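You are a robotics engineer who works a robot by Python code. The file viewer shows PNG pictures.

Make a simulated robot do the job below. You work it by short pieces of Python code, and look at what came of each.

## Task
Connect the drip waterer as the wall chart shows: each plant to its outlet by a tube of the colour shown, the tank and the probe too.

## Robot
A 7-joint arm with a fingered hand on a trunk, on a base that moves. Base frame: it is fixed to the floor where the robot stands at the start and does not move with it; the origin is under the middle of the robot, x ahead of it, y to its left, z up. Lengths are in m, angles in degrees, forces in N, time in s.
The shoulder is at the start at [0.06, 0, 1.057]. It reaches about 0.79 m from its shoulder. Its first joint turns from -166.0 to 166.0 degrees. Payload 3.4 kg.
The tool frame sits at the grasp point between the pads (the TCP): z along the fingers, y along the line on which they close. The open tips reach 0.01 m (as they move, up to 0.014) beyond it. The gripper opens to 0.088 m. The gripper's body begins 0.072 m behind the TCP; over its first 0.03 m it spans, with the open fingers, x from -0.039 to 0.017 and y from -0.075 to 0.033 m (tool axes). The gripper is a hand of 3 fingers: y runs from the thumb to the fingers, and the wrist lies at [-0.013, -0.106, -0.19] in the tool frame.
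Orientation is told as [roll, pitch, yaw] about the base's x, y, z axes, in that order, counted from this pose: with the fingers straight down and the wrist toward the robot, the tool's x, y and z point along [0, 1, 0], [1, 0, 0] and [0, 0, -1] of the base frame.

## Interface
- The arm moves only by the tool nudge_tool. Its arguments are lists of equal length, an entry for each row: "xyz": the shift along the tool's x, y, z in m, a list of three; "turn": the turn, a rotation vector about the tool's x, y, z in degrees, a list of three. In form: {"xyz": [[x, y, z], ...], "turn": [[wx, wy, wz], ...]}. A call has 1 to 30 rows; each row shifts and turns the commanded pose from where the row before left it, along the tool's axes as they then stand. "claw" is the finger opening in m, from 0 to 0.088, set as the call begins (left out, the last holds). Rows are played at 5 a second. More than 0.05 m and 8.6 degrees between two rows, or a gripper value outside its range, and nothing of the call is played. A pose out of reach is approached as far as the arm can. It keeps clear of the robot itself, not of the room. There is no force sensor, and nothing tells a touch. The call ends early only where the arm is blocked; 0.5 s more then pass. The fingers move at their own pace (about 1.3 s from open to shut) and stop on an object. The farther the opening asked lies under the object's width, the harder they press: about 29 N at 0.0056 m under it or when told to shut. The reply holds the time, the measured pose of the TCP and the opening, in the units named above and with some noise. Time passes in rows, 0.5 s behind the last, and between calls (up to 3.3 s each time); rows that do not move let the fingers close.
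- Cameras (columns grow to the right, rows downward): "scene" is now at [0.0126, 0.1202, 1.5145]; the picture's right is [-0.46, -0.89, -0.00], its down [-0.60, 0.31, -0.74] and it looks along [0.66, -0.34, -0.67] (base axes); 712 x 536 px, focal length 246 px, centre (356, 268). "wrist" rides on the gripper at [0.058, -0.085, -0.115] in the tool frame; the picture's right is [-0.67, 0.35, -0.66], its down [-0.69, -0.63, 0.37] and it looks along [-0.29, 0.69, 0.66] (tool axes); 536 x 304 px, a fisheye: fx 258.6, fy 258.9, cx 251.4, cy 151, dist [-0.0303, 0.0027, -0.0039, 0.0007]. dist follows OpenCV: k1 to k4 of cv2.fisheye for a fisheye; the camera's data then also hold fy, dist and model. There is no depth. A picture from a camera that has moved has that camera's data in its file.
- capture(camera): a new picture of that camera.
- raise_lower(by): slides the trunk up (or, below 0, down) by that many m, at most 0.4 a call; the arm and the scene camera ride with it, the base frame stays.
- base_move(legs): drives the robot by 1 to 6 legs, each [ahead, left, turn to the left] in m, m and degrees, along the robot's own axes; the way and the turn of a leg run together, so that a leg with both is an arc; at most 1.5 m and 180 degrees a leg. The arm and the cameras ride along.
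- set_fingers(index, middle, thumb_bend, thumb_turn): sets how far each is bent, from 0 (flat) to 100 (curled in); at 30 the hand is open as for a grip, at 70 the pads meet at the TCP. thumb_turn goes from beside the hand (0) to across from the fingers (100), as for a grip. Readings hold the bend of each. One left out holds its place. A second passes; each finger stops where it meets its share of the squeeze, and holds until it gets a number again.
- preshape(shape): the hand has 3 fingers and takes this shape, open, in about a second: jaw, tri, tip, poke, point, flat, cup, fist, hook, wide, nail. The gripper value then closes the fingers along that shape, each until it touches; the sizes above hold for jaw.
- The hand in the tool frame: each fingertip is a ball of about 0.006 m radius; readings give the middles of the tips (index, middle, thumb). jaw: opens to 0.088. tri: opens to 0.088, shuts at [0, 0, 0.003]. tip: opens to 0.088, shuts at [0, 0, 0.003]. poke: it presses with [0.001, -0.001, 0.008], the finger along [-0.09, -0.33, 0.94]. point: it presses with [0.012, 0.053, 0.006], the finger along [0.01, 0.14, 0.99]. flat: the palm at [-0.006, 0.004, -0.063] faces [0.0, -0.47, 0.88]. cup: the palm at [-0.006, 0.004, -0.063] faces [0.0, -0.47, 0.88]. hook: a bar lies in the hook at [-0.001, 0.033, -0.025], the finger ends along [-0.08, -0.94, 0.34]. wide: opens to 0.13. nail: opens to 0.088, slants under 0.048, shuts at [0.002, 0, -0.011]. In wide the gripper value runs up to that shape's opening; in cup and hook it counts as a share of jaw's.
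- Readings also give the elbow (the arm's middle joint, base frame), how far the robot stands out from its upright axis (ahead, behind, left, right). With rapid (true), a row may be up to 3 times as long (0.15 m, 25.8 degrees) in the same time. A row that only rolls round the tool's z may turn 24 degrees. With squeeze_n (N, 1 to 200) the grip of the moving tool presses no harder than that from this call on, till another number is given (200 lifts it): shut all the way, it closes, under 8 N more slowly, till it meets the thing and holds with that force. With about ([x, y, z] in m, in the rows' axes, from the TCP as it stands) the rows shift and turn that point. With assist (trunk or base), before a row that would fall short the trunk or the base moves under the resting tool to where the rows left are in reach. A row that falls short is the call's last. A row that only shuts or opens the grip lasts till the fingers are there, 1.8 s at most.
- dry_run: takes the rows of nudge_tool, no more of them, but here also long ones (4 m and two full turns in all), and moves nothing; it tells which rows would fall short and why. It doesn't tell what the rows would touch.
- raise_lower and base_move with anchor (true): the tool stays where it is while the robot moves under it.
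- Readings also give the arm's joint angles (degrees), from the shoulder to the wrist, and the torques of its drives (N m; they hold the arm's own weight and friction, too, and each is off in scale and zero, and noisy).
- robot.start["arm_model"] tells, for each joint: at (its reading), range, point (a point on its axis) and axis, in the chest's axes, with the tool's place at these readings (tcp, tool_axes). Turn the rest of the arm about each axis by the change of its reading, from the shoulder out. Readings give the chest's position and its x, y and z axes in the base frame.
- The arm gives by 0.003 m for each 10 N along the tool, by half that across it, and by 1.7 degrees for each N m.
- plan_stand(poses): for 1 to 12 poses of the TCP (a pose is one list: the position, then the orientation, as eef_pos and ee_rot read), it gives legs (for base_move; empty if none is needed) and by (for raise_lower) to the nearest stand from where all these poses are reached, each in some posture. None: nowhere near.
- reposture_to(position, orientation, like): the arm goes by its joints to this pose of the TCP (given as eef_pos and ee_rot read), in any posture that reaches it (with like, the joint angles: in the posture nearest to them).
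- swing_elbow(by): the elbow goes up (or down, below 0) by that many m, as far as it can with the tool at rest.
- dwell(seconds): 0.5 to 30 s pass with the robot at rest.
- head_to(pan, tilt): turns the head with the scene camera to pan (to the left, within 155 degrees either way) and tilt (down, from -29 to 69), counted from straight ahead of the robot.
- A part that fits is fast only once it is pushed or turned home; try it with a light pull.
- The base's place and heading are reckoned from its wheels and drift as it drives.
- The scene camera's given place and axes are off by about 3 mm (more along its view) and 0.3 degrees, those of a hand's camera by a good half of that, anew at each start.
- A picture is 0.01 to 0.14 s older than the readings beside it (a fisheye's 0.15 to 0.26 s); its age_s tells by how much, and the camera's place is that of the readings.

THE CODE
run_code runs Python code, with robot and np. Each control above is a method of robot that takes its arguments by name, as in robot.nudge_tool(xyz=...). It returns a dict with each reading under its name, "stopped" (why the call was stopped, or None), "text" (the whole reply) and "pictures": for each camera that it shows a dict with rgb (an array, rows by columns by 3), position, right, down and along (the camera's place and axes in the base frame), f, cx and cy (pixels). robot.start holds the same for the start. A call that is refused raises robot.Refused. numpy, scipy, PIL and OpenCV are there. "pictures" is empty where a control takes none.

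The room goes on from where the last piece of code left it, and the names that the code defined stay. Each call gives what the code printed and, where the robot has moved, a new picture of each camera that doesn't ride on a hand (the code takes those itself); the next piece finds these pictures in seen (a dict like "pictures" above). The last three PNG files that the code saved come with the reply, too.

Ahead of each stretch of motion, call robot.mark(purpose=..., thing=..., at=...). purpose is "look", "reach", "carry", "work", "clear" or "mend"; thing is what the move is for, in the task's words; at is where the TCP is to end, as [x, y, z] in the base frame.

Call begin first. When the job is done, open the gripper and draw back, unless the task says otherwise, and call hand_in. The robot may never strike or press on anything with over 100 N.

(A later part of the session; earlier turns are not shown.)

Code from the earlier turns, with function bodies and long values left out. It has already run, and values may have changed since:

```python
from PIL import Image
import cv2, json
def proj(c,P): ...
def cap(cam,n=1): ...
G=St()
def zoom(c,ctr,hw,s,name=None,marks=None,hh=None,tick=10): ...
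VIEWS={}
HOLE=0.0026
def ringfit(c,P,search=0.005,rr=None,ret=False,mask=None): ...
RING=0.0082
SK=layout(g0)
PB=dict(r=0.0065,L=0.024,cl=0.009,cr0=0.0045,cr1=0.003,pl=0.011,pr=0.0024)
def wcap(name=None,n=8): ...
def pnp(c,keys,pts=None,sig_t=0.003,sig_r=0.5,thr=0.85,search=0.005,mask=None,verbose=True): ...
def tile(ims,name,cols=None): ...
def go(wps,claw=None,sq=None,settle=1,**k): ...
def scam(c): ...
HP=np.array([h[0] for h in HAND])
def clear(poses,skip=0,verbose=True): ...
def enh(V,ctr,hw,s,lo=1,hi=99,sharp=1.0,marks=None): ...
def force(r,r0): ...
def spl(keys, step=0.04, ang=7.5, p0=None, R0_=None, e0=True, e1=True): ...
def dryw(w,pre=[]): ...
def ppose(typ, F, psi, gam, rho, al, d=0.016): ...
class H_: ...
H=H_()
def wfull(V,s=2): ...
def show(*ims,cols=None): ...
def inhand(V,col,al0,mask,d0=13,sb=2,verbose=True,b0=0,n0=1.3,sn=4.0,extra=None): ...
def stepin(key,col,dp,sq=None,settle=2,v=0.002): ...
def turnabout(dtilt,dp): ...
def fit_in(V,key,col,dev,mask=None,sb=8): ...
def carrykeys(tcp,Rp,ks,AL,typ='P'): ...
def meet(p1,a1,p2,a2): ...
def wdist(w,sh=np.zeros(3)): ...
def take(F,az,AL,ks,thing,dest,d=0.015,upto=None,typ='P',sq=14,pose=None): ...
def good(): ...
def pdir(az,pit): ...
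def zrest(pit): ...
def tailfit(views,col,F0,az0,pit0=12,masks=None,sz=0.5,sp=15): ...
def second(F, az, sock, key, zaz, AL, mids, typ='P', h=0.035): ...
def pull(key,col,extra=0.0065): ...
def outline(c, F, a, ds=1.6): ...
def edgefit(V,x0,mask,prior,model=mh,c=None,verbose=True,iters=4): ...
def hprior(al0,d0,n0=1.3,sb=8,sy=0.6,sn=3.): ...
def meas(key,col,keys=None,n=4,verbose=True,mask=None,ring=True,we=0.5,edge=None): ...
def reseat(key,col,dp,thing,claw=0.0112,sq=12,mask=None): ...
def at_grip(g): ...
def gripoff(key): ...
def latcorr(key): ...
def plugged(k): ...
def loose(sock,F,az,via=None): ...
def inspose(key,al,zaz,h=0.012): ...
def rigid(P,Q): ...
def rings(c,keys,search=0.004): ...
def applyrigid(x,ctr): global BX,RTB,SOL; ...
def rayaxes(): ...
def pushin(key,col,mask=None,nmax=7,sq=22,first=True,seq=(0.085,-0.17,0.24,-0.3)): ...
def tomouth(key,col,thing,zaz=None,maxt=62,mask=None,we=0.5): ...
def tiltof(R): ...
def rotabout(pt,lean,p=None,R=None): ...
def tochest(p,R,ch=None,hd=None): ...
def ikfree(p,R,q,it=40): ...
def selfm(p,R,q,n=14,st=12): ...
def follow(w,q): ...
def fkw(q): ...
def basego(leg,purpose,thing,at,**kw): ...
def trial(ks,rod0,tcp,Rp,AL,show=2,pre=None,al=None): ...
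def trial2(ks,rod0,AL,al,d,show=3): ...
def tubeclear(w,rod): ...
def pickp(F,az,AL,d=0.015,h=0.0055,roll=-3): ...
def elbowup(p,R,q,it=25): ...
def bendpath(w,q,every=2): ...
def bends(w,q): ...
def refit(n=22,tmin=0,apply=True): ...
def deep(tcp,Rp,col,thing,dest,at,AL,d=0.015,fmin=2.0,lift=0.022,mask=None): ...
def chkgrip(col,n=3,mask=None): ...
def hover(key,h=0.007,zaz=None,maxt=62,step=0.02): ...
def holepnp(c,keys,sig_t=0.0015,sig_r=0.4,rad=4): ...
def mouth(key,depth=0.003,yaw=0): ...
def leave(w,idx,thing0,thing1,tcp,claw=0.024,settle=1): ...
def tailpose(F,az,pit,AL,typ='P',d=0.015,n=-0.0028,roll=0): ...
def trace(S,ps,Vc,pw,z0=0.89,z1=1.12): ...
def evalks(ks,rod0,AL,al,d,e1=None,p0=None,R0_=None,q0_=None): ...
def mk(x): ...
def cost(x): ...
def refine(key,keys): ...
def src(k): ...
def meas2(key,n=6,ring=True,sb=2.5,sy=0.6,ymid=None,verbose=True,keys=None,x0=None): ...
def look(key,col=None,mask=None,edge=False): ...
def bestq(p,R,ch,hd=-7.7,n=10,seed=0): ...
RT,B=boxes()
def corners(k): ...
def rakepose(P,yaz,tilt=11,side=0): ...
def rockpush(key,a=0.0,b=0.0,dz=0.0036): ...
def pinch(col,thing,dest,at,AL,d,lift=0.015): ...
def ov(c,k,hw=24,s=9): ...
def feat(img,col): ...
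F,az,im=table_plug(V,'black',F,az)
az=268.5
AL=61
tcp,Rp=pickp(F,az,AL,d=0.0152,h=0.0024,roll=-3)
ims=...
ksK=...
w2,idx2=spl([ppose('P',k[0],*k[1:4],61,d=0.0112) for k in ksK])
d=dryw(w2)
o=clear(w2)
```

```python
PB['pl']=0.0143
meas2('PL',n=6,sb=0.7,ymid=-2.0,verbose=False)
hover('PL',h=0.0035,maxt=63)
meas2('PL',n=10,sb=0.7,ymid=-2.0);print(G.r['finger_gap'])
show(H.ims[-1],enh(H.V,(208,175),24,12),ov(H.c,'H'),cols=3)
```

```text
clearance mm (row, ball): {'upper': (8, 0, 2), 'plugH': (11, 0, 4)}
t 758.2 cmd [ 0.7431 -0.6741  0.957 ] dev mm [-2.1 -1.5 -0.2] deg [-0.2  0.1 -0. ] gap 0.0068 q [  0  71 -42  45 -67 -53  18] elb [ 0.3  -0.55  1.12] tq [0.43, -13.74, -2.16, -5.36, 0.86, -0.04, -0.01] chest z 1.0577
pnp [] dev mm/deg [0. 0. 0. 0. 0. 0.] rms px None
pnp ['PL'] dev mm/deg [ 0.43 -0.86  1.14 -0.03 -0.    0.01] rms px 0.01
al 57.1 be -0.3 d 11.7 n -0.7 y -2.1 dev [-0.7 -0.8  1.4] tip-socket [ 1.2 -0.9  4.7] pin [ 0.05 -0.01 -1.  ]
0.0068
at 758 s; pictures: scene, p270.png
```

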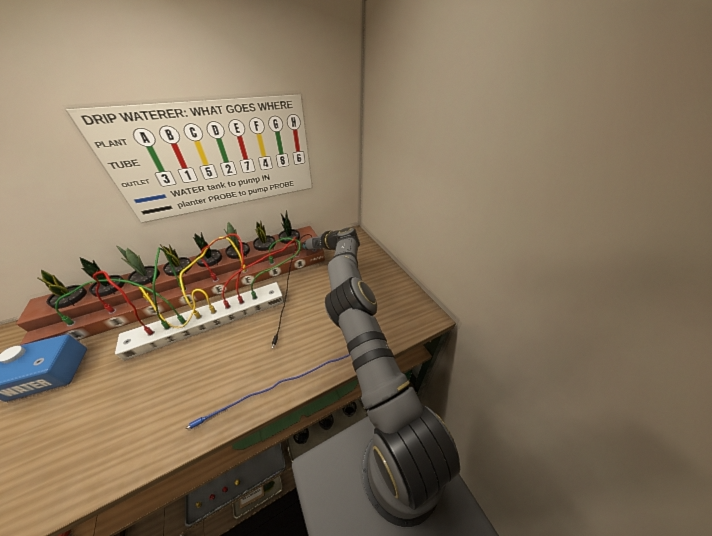

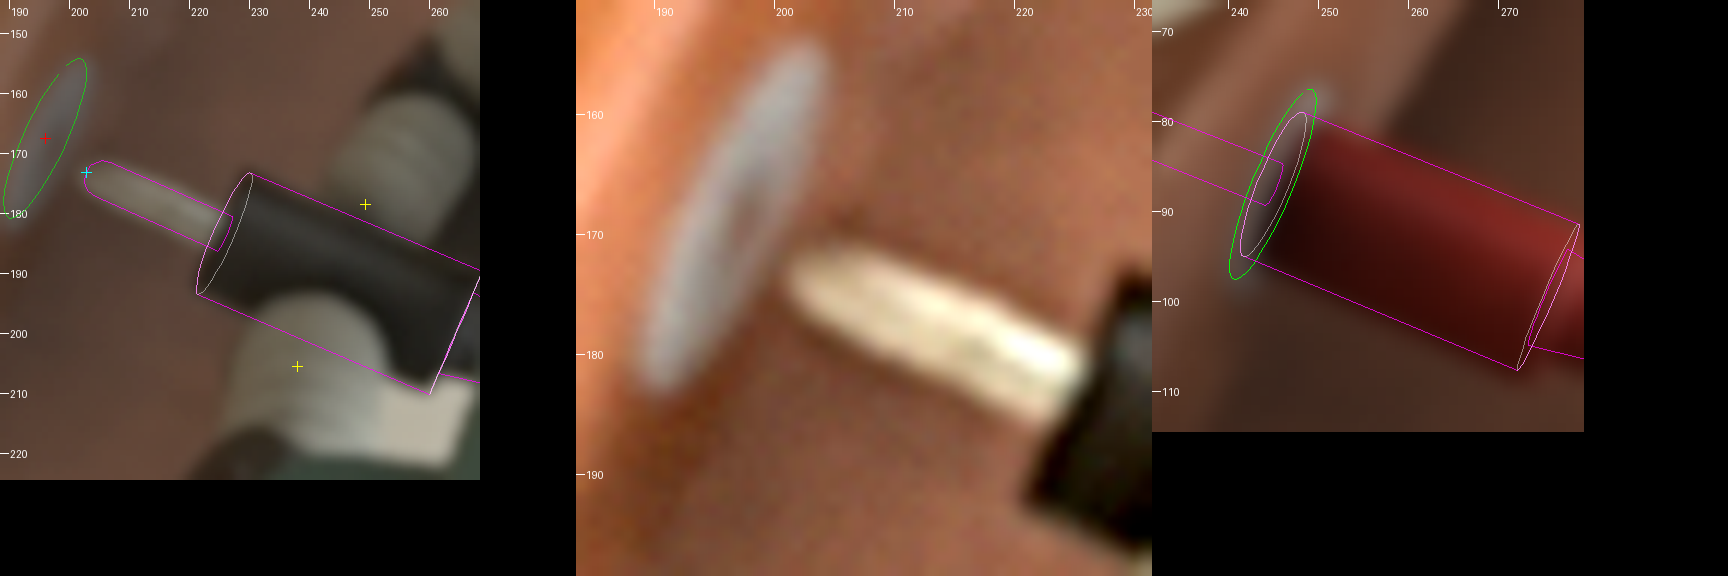

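```python
import inspect
robot.mark(purpose='work',thing='probe jack into the planter PROBE socket',at=(G.p-[0,0,0.018]).tolist())
H.e=np.array([0.0005,-0.0007,0.0042]);H.ims=H.ims[-1:]
mouth('PL',0.004);look('PL')
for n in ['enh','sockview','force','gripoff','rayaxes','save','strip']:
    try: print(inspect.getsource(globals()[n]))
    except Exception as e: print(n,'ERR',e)
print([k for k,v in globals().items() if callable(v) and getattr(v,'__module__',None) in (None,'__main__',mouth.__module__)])
```

```text
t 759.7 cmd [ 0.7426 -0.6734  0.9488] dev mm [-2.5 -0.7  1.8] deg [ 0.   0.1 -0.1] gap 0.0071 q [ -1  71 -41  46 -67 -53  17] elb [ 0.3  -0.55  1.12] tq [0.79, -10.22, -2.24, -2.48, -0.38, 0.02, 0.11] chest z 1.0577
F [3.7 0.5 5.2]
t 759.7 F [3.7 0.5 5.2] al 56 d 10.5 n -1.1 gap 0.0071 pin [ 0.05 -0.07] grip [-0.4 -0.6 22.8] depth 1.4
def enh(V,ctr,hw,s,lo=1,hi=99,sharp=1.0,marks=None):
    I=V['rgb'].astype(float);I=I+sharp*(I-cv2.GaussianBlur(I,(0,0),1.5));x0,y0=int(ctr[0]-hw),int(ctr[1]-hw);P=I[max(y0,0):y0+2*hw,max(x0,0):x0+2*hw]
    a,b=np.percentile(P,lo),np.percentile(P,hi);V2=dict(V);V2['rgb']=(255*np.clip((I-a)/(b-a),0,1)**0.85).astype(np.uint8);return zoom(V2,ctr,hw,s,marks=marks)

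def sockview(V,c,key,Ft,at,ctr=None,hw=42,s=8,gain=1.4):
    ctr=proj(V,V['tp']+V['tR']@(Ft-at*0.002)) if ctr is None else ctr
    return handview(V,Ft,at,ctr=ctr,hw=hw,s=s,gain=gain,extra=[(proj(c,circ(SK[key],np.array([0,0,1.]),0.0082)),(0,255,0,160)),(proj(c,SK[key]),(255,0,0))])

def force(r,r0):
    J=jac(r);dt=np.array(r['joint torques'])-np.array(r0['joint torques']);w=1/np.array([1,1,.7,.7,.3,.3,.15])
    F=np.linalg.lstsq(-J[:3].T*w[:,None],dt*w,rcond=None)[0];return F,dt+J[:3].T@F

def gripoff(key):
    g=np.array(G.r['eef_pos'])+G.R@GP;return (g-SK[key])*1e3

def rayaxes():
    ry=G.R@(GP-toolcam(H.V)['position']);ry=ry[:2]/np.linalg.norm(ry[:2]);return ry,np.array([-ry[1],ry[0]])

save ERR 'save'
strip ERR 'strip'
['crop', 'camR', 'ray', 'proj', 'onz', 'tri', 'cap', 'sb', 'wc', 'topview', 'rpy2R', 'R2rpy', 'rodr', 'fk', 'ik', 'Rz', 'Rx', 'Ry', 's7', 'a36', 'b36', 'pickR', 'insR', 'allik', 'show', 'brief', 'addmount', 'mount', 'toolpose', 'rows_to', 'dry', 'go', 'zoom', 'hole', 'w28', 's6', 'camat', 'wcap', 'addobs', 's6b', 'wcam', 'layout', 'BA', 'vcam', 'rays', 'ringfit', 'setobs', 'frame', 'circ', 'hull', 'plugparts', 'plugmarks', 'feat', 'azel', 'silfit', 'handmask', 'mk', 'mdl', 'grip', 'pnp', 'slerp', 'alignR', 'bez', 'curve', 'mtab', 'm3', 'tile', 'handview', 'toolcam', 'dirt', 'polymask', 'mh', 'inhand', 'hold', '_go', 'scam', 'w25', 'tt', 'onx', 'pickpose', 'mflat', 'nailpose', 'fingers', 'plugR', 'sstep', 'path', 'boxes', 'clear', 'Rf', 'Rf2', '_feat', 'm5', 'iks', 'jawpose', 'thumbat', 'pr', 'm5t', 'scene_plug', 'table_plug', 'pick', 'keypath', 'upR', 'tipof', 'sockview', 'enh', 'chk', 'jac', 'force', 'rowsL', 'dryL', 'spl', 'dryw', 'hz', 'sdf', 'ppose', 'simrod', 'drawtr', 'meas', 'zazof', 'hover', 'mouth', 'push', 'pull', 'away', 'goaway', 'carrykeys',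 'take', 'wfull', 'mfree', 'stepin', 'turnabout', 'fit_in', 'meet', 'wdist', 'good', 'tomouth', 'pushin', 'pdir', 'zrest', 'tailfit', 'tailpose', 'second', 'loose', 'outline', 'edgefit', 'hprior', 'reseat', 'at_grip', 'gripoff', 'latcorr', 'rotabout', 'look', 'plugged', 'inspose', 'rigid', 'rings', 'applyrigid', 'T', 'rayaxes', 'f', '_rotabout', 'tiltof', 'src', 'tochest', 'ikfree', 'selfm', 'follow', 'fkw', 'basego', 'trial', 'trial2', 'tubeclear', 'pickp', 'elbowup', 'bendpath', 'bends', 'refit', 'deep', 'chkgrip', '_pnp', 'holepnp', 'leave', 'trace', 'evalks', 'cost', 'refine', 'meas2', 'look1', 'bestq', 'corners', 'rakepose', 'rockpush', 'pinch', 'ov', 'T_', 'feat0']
at 760 s; pictures: scene
```

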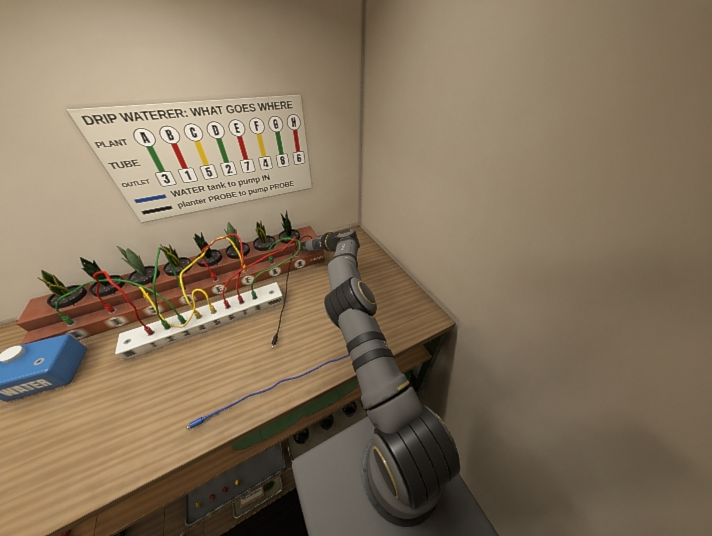

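```python
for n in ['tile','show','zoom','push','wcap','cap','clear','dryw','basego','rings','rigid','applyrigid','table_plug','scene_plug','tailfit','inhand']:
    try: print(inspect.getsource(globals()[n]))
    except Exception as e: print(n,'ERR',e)
print(type(H.ims[-1]))
tile(H.ims,'a.png') if False else None
```

```text
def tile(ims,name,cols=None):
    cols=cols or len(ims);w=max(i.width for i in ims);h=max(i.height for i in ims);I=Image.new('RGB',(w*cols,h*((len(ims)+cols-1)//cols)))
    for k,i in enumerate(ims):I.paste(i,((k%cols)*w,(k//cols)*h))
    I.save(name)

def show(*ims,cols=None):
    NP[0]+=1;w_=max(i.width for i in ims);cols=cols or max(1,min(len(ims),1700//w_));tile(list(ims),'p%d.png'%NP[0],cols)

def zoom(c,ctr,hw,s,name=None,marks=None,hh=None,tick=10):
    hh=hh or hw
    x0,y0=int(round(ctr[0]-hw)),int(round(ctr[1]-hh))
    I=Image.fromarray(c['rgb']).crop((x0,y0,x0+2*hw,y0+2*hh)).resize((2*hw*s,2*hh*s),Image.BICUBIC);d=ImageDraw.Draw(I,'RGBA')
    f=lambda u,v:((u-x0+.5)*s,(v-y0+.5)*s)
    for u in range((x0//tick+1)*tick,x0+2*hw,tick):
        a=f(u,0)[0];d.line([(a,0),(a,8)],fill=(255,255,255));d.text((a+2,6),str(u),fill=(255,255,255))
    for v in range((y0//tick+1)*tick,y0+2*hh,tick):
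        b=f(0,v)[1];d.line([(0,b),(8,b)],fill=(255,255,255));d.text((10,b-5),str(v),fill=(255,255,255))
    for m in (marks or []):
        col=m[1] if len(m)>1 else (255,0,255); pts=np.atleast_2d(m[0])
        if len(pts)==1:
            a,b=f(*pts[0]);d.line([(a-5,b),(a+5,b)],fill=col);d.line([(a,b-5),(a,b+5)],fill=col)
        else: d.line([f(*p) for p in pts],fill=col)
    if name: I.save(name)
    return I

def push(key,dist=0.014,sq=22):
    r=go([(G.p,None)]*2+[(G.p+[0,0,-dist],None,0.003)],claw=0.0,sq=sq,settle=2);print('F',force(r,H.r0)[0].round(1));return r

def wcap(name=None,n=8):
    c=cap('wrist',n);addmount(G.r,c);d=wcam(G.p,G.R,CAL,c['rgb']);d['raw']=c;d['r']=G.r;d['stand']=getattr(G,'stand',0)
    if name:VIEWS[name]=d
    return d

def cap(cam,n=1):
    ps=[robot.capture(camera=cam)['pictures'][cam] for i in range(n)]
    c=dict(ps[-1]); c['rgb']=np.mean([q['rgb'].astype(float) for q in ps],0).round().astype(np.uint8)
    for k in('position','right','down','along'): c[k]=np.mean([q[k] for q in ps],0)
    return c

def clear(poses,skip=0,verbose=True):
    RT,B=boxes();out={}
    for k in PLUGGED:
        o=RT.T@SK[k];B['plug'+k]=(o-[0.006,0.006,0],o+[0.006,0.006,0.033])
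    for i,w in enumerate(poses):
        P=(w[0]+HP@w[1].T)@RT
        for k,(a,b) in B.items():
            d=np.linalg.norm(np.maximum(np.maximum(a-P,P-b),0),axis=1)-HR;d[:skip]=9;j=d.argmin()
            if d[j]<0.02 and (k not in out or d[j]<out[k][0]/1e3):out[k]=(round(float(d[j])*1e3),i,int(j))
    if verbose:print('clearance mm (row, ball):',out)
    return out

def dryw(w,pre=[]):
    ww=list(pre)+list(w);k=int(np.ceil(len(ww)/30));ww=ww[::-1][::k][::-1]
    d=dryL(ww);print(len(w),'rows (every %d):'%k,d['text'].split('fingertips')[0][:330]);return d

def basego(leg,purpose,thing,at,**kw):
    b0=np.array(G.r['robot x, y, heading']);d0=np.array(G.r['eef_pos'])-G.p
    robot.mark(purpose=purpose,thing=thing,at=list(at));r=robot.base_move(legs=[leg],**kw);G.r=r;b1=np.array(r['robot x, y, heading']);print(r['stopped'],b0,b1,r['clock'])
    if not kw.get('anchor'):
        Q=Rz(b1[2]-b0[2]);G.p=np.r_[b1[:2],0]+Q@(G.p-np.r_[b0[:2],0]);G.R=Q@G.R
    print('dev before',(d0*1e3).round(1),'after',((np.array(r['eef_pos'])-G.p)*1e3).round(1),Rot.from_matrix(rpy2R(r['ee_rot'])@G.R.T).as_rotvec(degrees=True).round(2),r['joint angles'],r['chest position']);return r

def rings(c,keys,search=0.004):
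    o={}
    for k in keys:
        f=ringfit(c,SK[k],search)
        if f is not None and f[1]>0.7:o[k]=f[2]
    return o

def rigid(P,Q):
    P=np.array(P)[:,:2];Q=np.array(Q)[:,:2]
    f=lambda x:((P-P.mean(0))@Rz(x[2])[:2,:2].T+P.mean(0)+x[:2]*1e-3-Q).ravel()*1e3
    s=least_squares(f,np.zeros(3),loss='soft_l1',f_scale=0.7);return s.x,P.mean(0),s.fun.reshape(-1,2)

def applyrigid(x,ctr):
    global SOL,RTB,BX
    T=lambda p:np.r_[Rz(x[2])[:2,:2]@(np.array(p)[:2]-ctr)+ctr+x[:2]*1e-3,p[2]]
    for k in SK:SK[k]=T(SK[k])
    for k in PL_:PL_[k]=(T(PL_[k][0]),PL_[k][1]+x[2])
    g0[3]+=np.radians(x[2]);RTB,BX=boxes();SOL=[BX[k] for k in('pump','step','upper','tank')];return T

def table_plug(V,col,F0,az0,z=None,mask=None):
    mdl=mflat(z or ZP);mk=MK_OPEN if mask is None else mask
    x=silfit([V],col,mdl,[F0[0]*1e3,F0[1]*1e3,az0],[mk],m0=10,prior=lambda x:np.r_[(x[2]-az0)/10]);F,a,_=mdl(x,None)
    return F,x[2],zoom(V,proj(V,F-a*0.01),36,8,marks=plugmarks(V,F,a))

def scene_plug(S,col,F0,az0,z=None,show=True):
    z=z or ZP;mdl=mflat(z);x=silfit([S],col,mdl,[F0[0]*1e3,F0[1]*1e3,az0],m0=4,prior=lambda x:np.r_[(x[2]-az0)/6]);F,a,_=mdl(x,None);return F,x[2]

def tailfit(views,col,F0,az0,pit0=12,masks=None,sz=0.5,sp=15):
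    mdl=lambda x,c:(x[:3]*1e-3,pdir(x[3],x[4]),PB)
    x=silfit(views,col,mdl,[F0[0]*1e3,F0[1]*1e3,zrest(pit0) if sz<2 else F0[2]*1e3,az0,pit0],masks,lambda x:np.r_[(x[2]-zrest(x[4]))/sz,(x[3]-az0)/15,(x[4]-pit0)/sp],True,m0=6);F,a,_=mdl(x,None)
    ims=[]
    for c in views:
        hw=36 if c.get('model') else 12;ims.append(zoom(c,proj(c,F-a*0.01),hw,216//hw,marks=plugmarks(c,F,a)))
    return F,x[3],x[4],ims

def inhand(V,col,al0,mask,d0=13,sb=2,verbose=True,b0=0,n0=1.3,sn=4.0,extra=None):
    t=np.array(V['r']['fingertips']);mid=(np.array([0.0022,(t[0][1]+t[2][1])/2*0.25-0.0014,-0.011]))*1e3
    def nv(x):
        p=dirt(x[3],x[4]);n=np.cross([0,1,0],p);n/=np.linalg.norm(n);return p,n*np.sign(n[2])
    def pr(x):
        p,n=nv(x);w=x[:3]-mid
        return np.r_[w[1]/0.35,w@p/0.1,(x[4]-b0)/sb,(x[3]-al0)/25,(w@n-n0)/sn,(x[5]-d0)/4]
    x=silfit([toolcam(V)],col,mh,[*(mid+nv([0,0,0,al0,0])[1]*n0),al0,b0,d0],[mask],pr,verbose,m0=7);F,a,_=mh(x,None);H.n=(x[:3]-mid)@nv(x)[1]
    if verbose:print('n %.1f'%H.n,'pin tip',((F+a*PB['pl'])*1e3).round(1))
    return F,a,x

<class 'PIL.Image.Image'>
at 760 s; pictures: none, as the robot has not moved
```

```python
V=wcap(None,10)
uv=proj(H.c,SK['PL'])
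show(H.ims[0],H.ims[-1],enh(V,(205,178),26,10))
```

```text
at 760 s; pictures: p271.png
```

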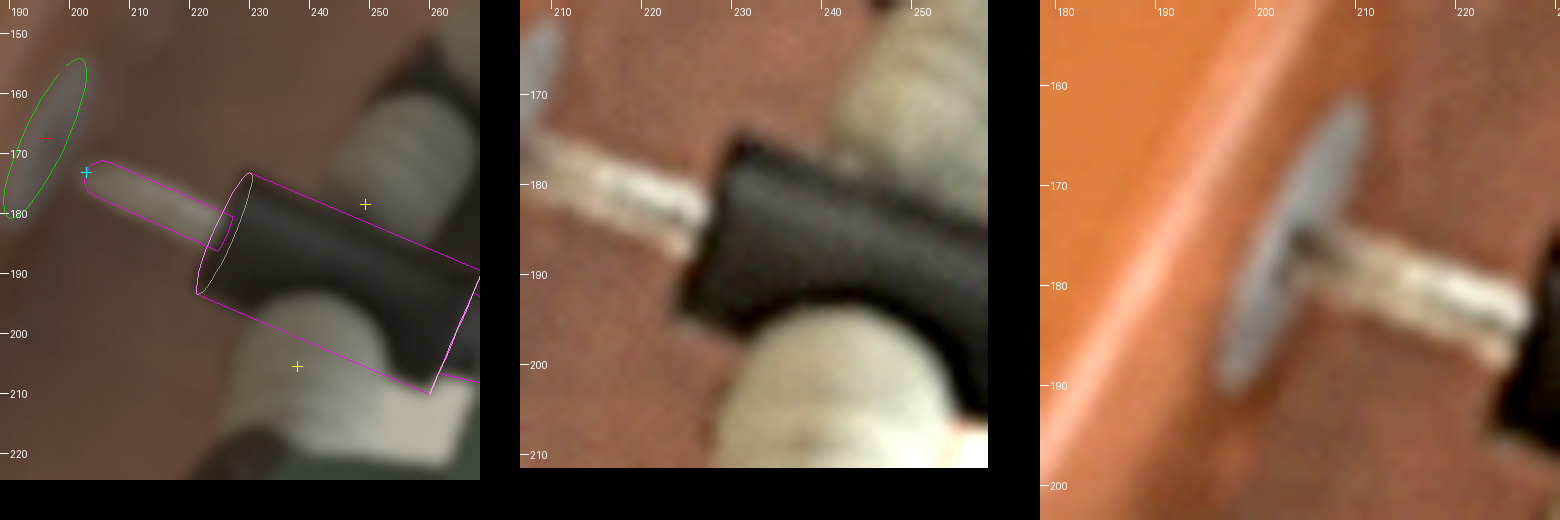

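```python
print(rayaxes())
go([(G.p+[0.001,-0.0015,-0.0005],None,0.002),(G.p+[0.001,-0.0015,-0.003],None,0.003)],settle=1,quiet=True);look('PL')
show(enh(H.V,(218,180),30,10))
```

```text
(array([0.9743, 0.2252]), array([-0.2252,  0.9743]))
t 760.4 F [3.3 0.7 8.9] al 60 d 10.1 n -0.6 gap 0.0071 pin [-0.02 -0.02] grip [ 0.2 -1.5 23.3] depth 2.3
at 760 s; pictures: scene, p272.png
```

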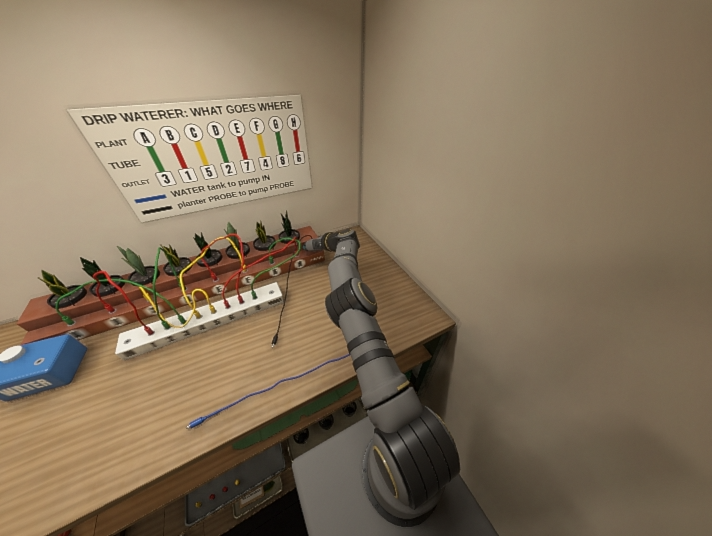

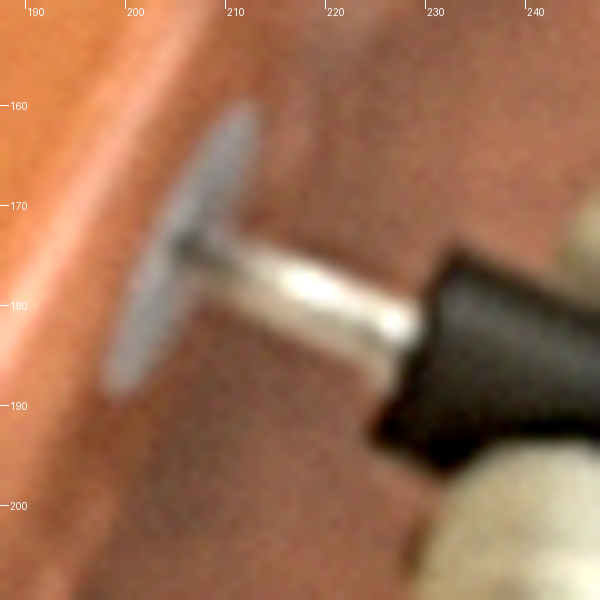

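```python
Vc=wcap(None,20)
ry,lt=rayaxes()
go([(G.p+[0,0,0.0048]+np.r_[ry*0.0005,0],None,0.005)],settle=1,quiet=True)
H.ims=[];H.devp=None;meas2('PL',n=20,sb=1.2,ymid=-2.0);print(force(G.r,H.r0)[0])
Vd=H.V
show(enh(Vc,(208,175),18,18),enh(Vd,(208,175),18,18))
show(ov(H.c,'H'),H.ims[-1])
```

```text
pnp [] dev mm/deg [0. 0. 0. 0. 0. 0.] rms px None
pnp [] dev mm/deg [0. 0. 0. 0. 0. 0.] rms px None
al 60.4 be -0.8 d 10.4 n -1.4 y -2.2 dev [-1.3 -0.4  0. ] tip-socket [-0.6 -0.7 -1.7] pin [-0.01  0.01 -1.  ]
[1.4836 0.08   3.3182]
at 761 s; pictures: scene, p273.png, p274.png
```

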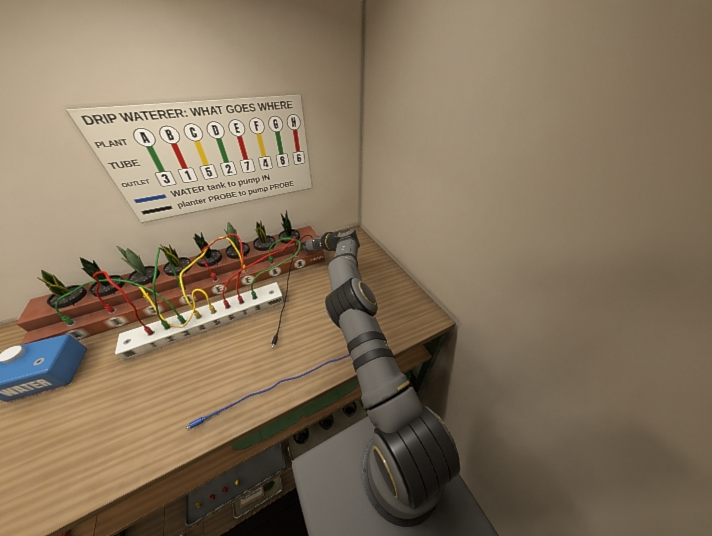

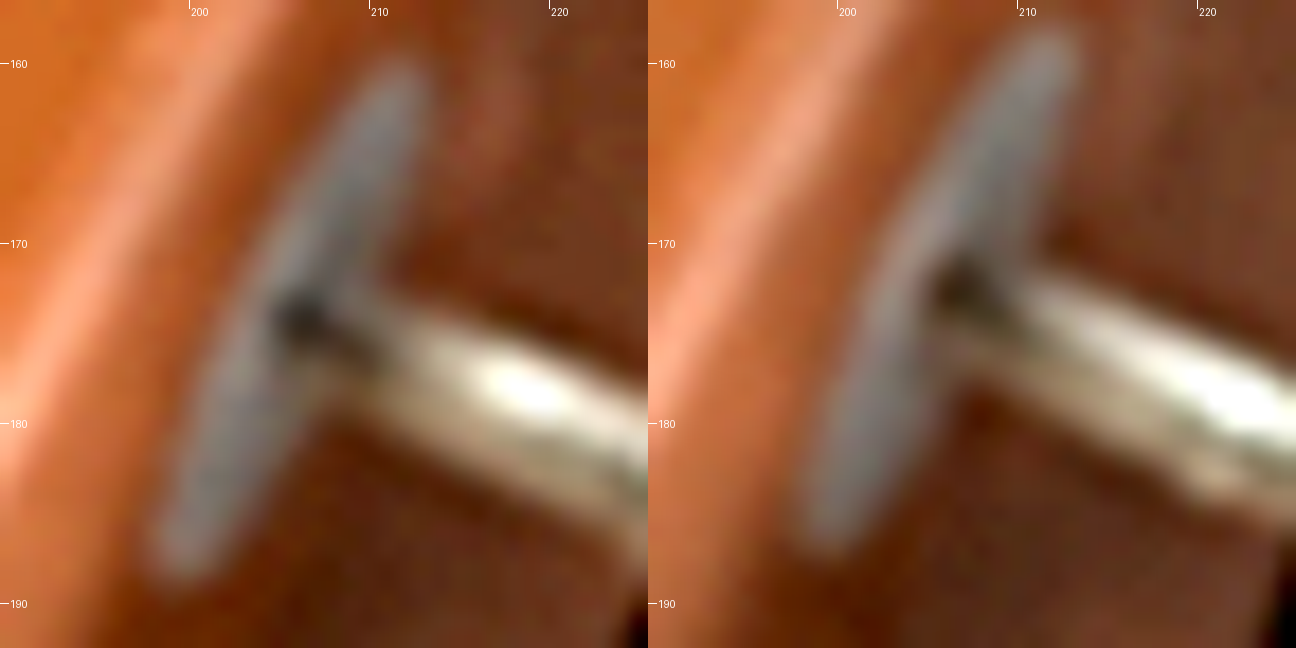

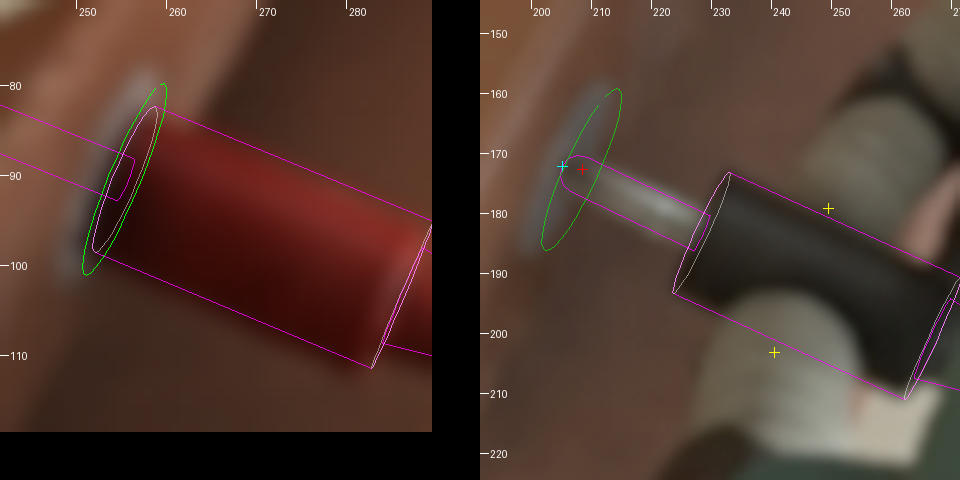

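```python
print(list(VIEWS.keys()))
out=[]
for k,v in VIEWS.items():
    for key in ['PL','PP']:
        try:
            uv=proj(v,SK[key]);d=SK[key]-v['position']
            if 10<uv[0]<v['rgb'].shape[1]-10 and 10<uv[1]<v['rgb'].shape[0]-10 and d@v['along']>0:
                out.append((np.linalg.norm(d),k,key,np.degrees(np.arcsin(-d[2]/np.linalg.norm(d))),uv))
        except Exception as e: pass
out.sort(key=lambda x:x[0])
for o in out[:14]:print(o)
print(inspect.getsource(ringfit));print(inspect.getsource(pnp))
```

```text
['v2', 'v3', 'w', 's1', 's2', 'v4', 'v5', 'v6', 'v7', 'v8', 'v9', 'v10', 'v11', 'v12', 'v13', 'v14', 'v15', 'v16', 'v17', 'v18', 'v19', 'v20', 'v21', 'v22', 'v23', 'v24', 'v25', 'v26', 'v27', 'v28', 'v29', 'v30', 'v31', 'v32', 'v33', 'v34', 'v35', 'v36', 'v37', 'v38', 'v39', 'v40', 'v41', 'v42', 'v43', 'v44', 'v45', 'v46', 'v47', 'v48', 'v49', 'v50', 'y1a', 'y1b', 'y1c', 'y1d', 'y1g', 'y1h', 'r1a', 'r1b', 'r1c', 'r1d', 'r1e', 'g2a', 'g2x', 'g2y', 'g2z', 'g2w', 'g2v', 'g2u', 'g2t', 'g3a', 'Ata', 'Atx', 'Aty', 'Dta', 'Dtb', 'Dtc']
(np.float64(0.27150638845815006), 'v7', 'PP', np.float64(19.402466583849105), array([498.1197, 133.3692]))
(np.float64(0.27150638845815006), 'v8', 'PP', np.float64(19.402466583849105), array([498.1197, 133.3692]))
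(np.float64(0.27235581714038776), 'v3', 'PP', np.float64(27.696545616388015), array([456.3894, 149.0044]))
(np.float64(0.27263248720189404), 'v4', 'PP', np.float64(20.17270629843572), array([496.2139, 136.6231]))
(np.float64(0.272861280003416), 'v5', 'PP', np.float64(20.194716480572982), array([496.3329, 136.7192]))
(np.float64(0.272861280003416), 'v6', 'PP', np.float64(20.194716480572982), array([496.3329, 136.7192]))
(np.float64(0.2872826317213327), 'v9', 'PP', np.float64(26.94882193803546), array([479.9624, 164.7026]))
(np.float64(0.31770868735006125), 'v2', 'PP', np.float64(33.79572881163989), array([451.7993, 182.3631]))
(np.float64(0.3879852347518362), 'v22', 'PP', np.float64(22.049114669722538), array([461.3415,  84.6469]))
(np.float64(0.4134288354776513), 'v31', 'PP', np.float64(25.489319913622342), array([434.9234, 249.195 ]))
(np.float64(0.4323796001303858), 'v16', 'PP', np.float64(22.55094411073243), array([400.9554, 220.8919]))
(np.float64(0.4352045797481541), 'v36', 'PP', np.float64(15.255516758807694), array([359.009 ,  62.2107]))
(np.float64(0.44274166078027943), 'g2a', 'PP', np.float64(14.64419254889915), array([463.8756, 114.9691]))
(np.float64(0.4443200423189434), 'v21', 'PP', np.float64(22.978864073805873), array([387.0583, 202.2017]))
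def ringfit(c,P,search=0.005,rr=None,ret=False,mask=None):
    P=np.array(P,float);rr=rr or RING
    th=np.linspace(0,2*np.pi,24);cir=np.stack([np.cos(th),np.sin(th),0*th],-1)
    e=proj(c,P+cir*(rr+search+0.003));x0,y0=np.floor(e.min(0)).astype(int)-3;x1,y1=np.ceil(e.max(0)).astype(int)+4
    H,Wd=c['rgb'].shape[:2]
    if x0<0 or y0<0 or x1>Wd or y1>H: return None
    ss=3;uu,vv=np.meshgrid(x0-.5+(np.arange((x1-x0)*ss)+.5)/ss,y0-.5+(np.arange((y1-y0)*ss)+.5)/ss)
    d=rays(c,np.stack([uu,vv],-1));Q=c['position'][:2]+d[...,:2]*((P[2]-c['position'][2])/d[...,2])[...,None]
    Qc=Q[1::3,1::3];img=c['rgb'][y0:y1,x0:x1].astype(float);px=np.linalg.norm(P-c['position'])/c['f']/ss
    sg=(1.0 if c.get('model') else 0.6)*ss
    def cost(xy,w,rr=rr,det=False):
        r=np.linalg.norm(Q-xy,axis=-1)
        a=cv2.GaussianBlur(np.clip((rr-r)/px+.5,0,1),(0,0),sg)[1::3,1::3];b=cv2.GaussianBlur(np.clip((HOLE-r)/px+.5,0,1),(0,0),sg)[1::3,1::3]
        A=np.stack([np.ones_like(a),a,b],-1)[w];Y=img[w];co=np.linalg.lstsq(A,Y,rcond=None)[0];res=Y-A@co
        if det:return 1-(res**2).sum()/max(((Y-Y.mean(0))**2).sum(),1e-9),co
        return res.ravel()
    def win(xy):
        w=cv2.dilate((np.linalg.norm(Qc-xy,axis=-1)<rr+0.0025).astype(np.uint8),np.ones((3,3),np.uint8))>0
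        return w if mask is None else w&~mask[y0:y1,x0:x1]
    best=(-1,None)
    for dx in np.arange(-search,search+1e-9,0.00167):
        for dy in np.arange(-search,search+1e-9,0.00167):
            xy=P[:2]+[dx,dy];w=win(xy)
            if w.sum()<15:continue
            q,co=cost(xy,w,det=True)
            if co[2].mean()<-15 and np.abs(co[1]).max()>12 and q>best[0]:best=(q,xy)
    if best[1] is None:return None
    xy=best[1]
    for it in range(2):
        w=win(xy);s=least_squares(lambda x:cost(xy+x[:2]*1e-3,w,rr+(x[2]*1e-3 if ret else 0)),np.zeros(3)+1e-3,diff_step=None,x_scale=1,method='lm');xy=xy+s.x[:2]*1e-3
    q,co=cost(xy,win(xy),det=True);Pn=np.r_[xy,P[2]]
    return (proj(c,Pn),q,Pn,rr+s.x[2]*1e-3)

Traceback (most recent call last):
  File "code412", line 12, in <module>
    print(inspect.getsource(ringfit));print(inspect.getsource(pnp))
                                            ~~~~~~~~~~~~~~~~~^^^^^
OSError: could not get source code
at 761 s; pictures: none, as the robot has not moved
```

```python
print(RING,HOLE)
ims=[]
for k in ['v3','v9','v2']:
    v=VIEWS[k];ims.append(enh(v,(proj(v,SK['PP'])+proj(v,SK['8']))/2,36,7))
show(*ims)
V=wcap(None,10);I=Image.fromarray((255*(V['rgb']/255.)**0.7).astype(np.uint8)).resize((1608,912),Image.BICUBIC);show(I)
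```

```text
0.0082 0.0026
at 761 s; pictures: p275.png, p276.png
```

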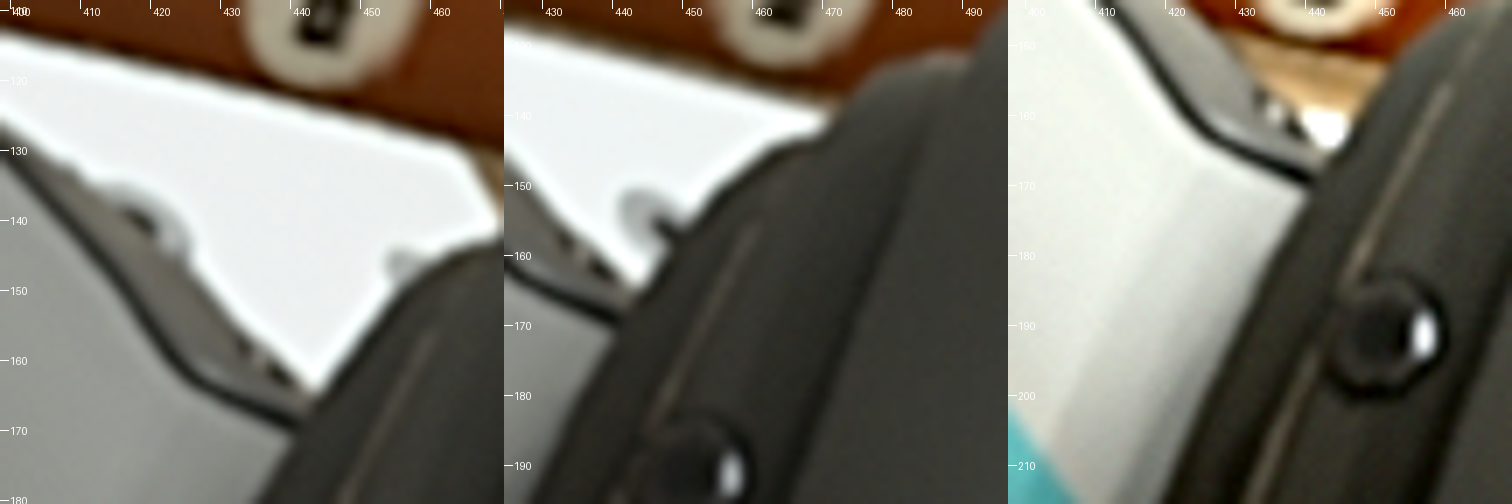

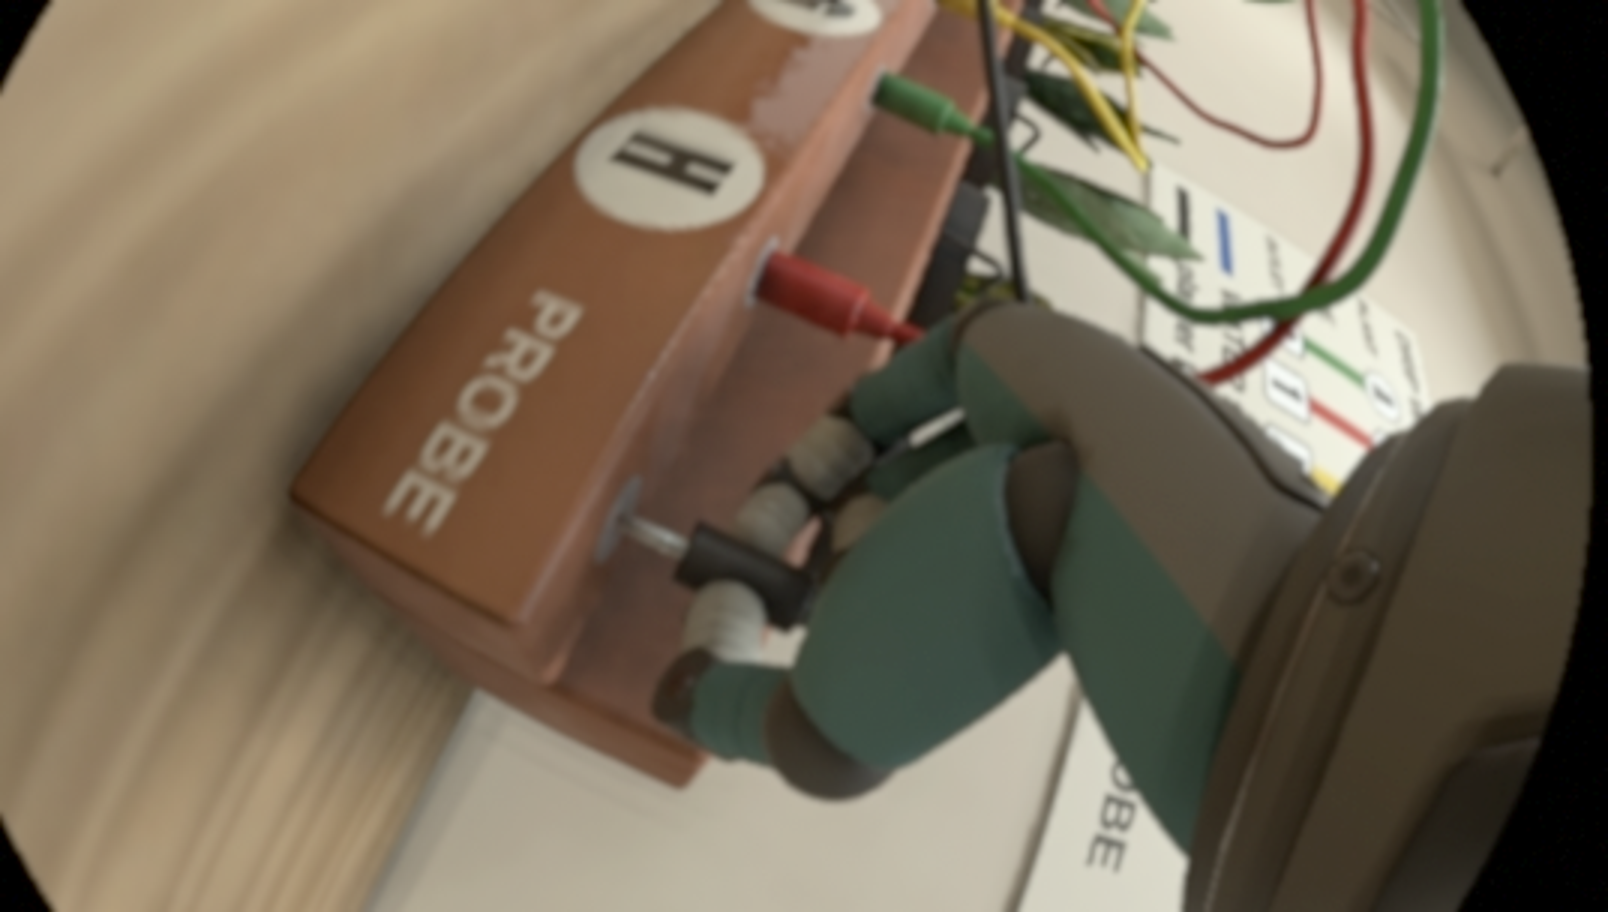

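```python
def track(Va,Vb,ctr,hw=14):
    x0,y0=int(ctr[0]-hw),int(ctr[1]-hw);A=cv2.cvtColor(Va['rgb'],cv2.COLOR_RGB2GRAY).astype(np.float32);B=cv2.cvtColor(Vb['rgb'],cv2.COLOR_RGB2GRAY).astype(np.float32)
    T_=A[y0:y0+2*hw,x0:x0+2*hw];m=cv2.matchTemplate(B[max(y0-14,0):y0+2*hw+14,x0-14:x0+2*hw+14],T_,cv2.TM_CCOEFF_NORMED);_,_,_,l=cv2.minMaxLoc(m)
    W=np.array([[1,0,x0-14+l[0]],[0,1,max(y0-14,0)+l[1]]],np.float32);cc,W=cv2.findTransformECC(T_,B,W,cv2.MOTION_TRANSLATION,(3,100,1e-6),None,1)
    return W[:,2]-[x0,y0],cc
go([(G.p+[0,0,0.003]+np.r_[ry*0.0006,0],None,0.005),(G.p+[0,0,0.003]+np.r_[ry*0.0019,0],None,0.005)],settle=1)
H.devp=None;meas2('PL',n=20,sb=1.2,ymid=-2.0);print(force(G.r,H.r0)[0]);Ve=H.V
print(ringfit(H.c,SK['PL'],0.004,ret=True))
for ctr in [(266,94),(303,34),(223,56),(160,135)]:print(ctr,track(Vc,Vd,ctr),track(Vd,Ve,ctr))
show(enh(Vd,(208,175),18,18),enh(Ve,(208,175),18,18))
```

```text
t 762.2 cmd [ 0.746  -0.6743  0.9536] dev mm [-2.8 -1.8 -0.6] deg [-0.1  0.2 -0. ] gap 0.0072 q [  0  72 -42  44 -67 -53  18] elb [ 0.3  -0.56  1.11] tq [0.02, -13.99, -2.33, -5.11, 0.78, -0.07, 0.02] chest z 1.057
pnp [] dev mm/deg [0. 0. 0. 0. 0. 0.] rms px None
pnp ['PL'] dev mm/deg [ 0.02  0.85  1.07  0.04  0.02 -0.02] rms px 0.01
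al 65.6 be 1.2 d 12.6 n -0.8 y -1.9 dev [-1.4 -0.   1.1] tip-socket [-0.1  2.   0.3] pin [-0.08  0.07 -0.99]
[ 0.9012 -0.1856 -0.1427]
(array([200.9893, 169.9499]), np.float64(0.49266185913460947), array([ 0.7307, -0.672 ,  0.9313]), np.float64(0.008585125987415707))
(266, 94) (array([ 0.1551, -1.5421]), 0.9924245250960747) (array([-2.323 , -2.6945]), 0.986302253258038)
(303, 34) (array([ 0.0044, -1.0531]), 0.9965702634097454) (array([-1.2342, -2.4803]), 0.994910768970616)
(223, 56) (array([ 0.0754, -1.551 ]), 0.9991051694866973) (array([-2.9075, -3.1453]), 0.9985200468757179)
(160, 135) (array([-0.1318, -2.0928]), 0.9991060001449517) (array([-4.5569, -2.9129]), 0.9961278406647405)
at 762 s; pictures: scene, p277.png
```

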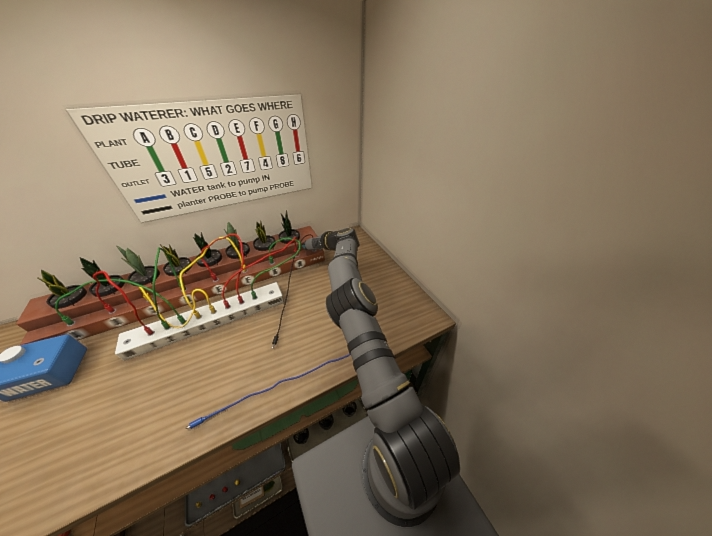

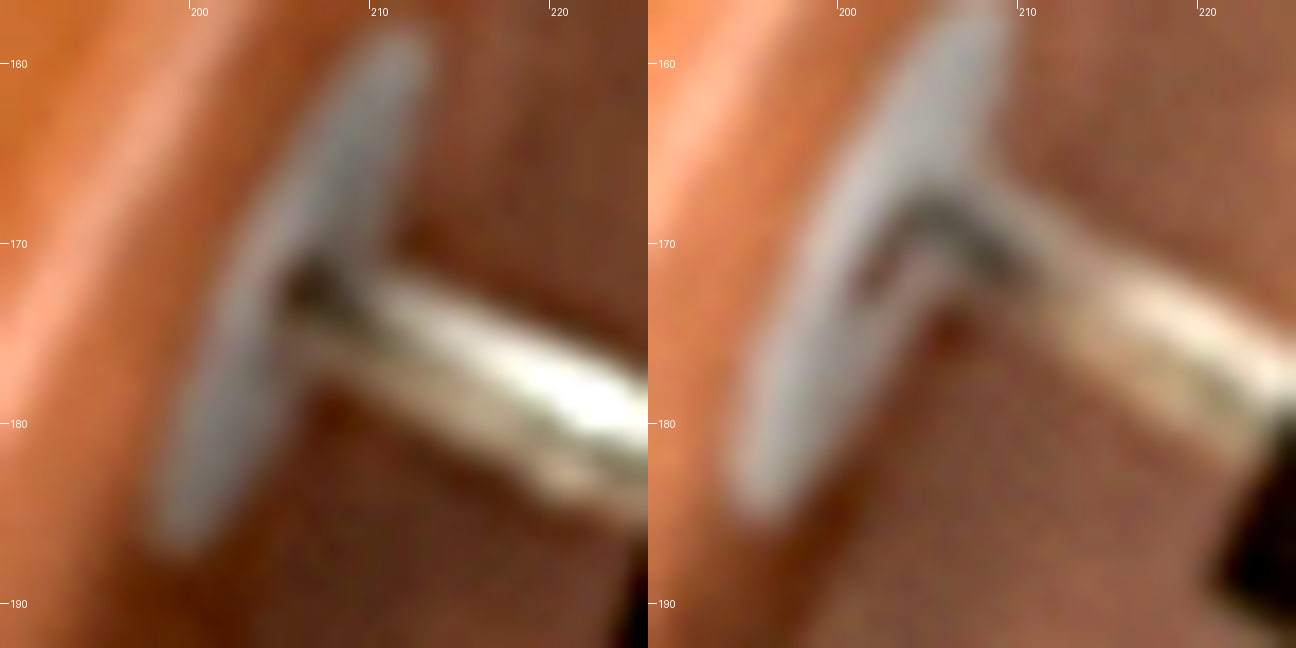

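```python
go([(G.p+[0,0,0.003],None,0.005)],settle=1)
H.devp=None;meas2('PL',n=24,sb=1.2,ymid=-2.0);print(force(G.r,H.r0)[0]);Vf=H.V
print(ringfit(H.c,SK['PL'],0.004,ret=True))
show(enh(Vf,(206,172),20,18),H.ims[-1])
```

```text
t 762.9 cmd [ 0.746  -0.6743  0.9566] dev mm [-1.5 -2.  -2.1] deg [-0.1  0.2 -0. ] gap 0.0074 q [  0  71 -42  44 -68 -53  19] elb [ 0.3  -0.56  1.12] tq [-0.05, -14.59, -2.55, -5.12, 0.66, -0.13, 0.08] chest z 1.057
pnp [] dev mm/deg [0. 0. 0. 0. 0. 0.] rms px None
pnp [] dev mm/deg [0. 0. 0. 0. 0. 0.] rms px None
al 66.4 be 1.3 d 12.8 n -1.0 y -1.9 dev [-0.7 -1.   0. ] tip-socket [0.1 1.2 2.1] pin [-0.09  0.08 -0.99]
[ 2.7786 -0.3646 -0.9443]
(array([198.4735, 167.3578]), np.float64(0.45968058762546604), array([ 0.7312, -0.6723,  0.9313]), np.float64(0.008439119966312844))
at 763 s; pictures: scene, p278.png
```

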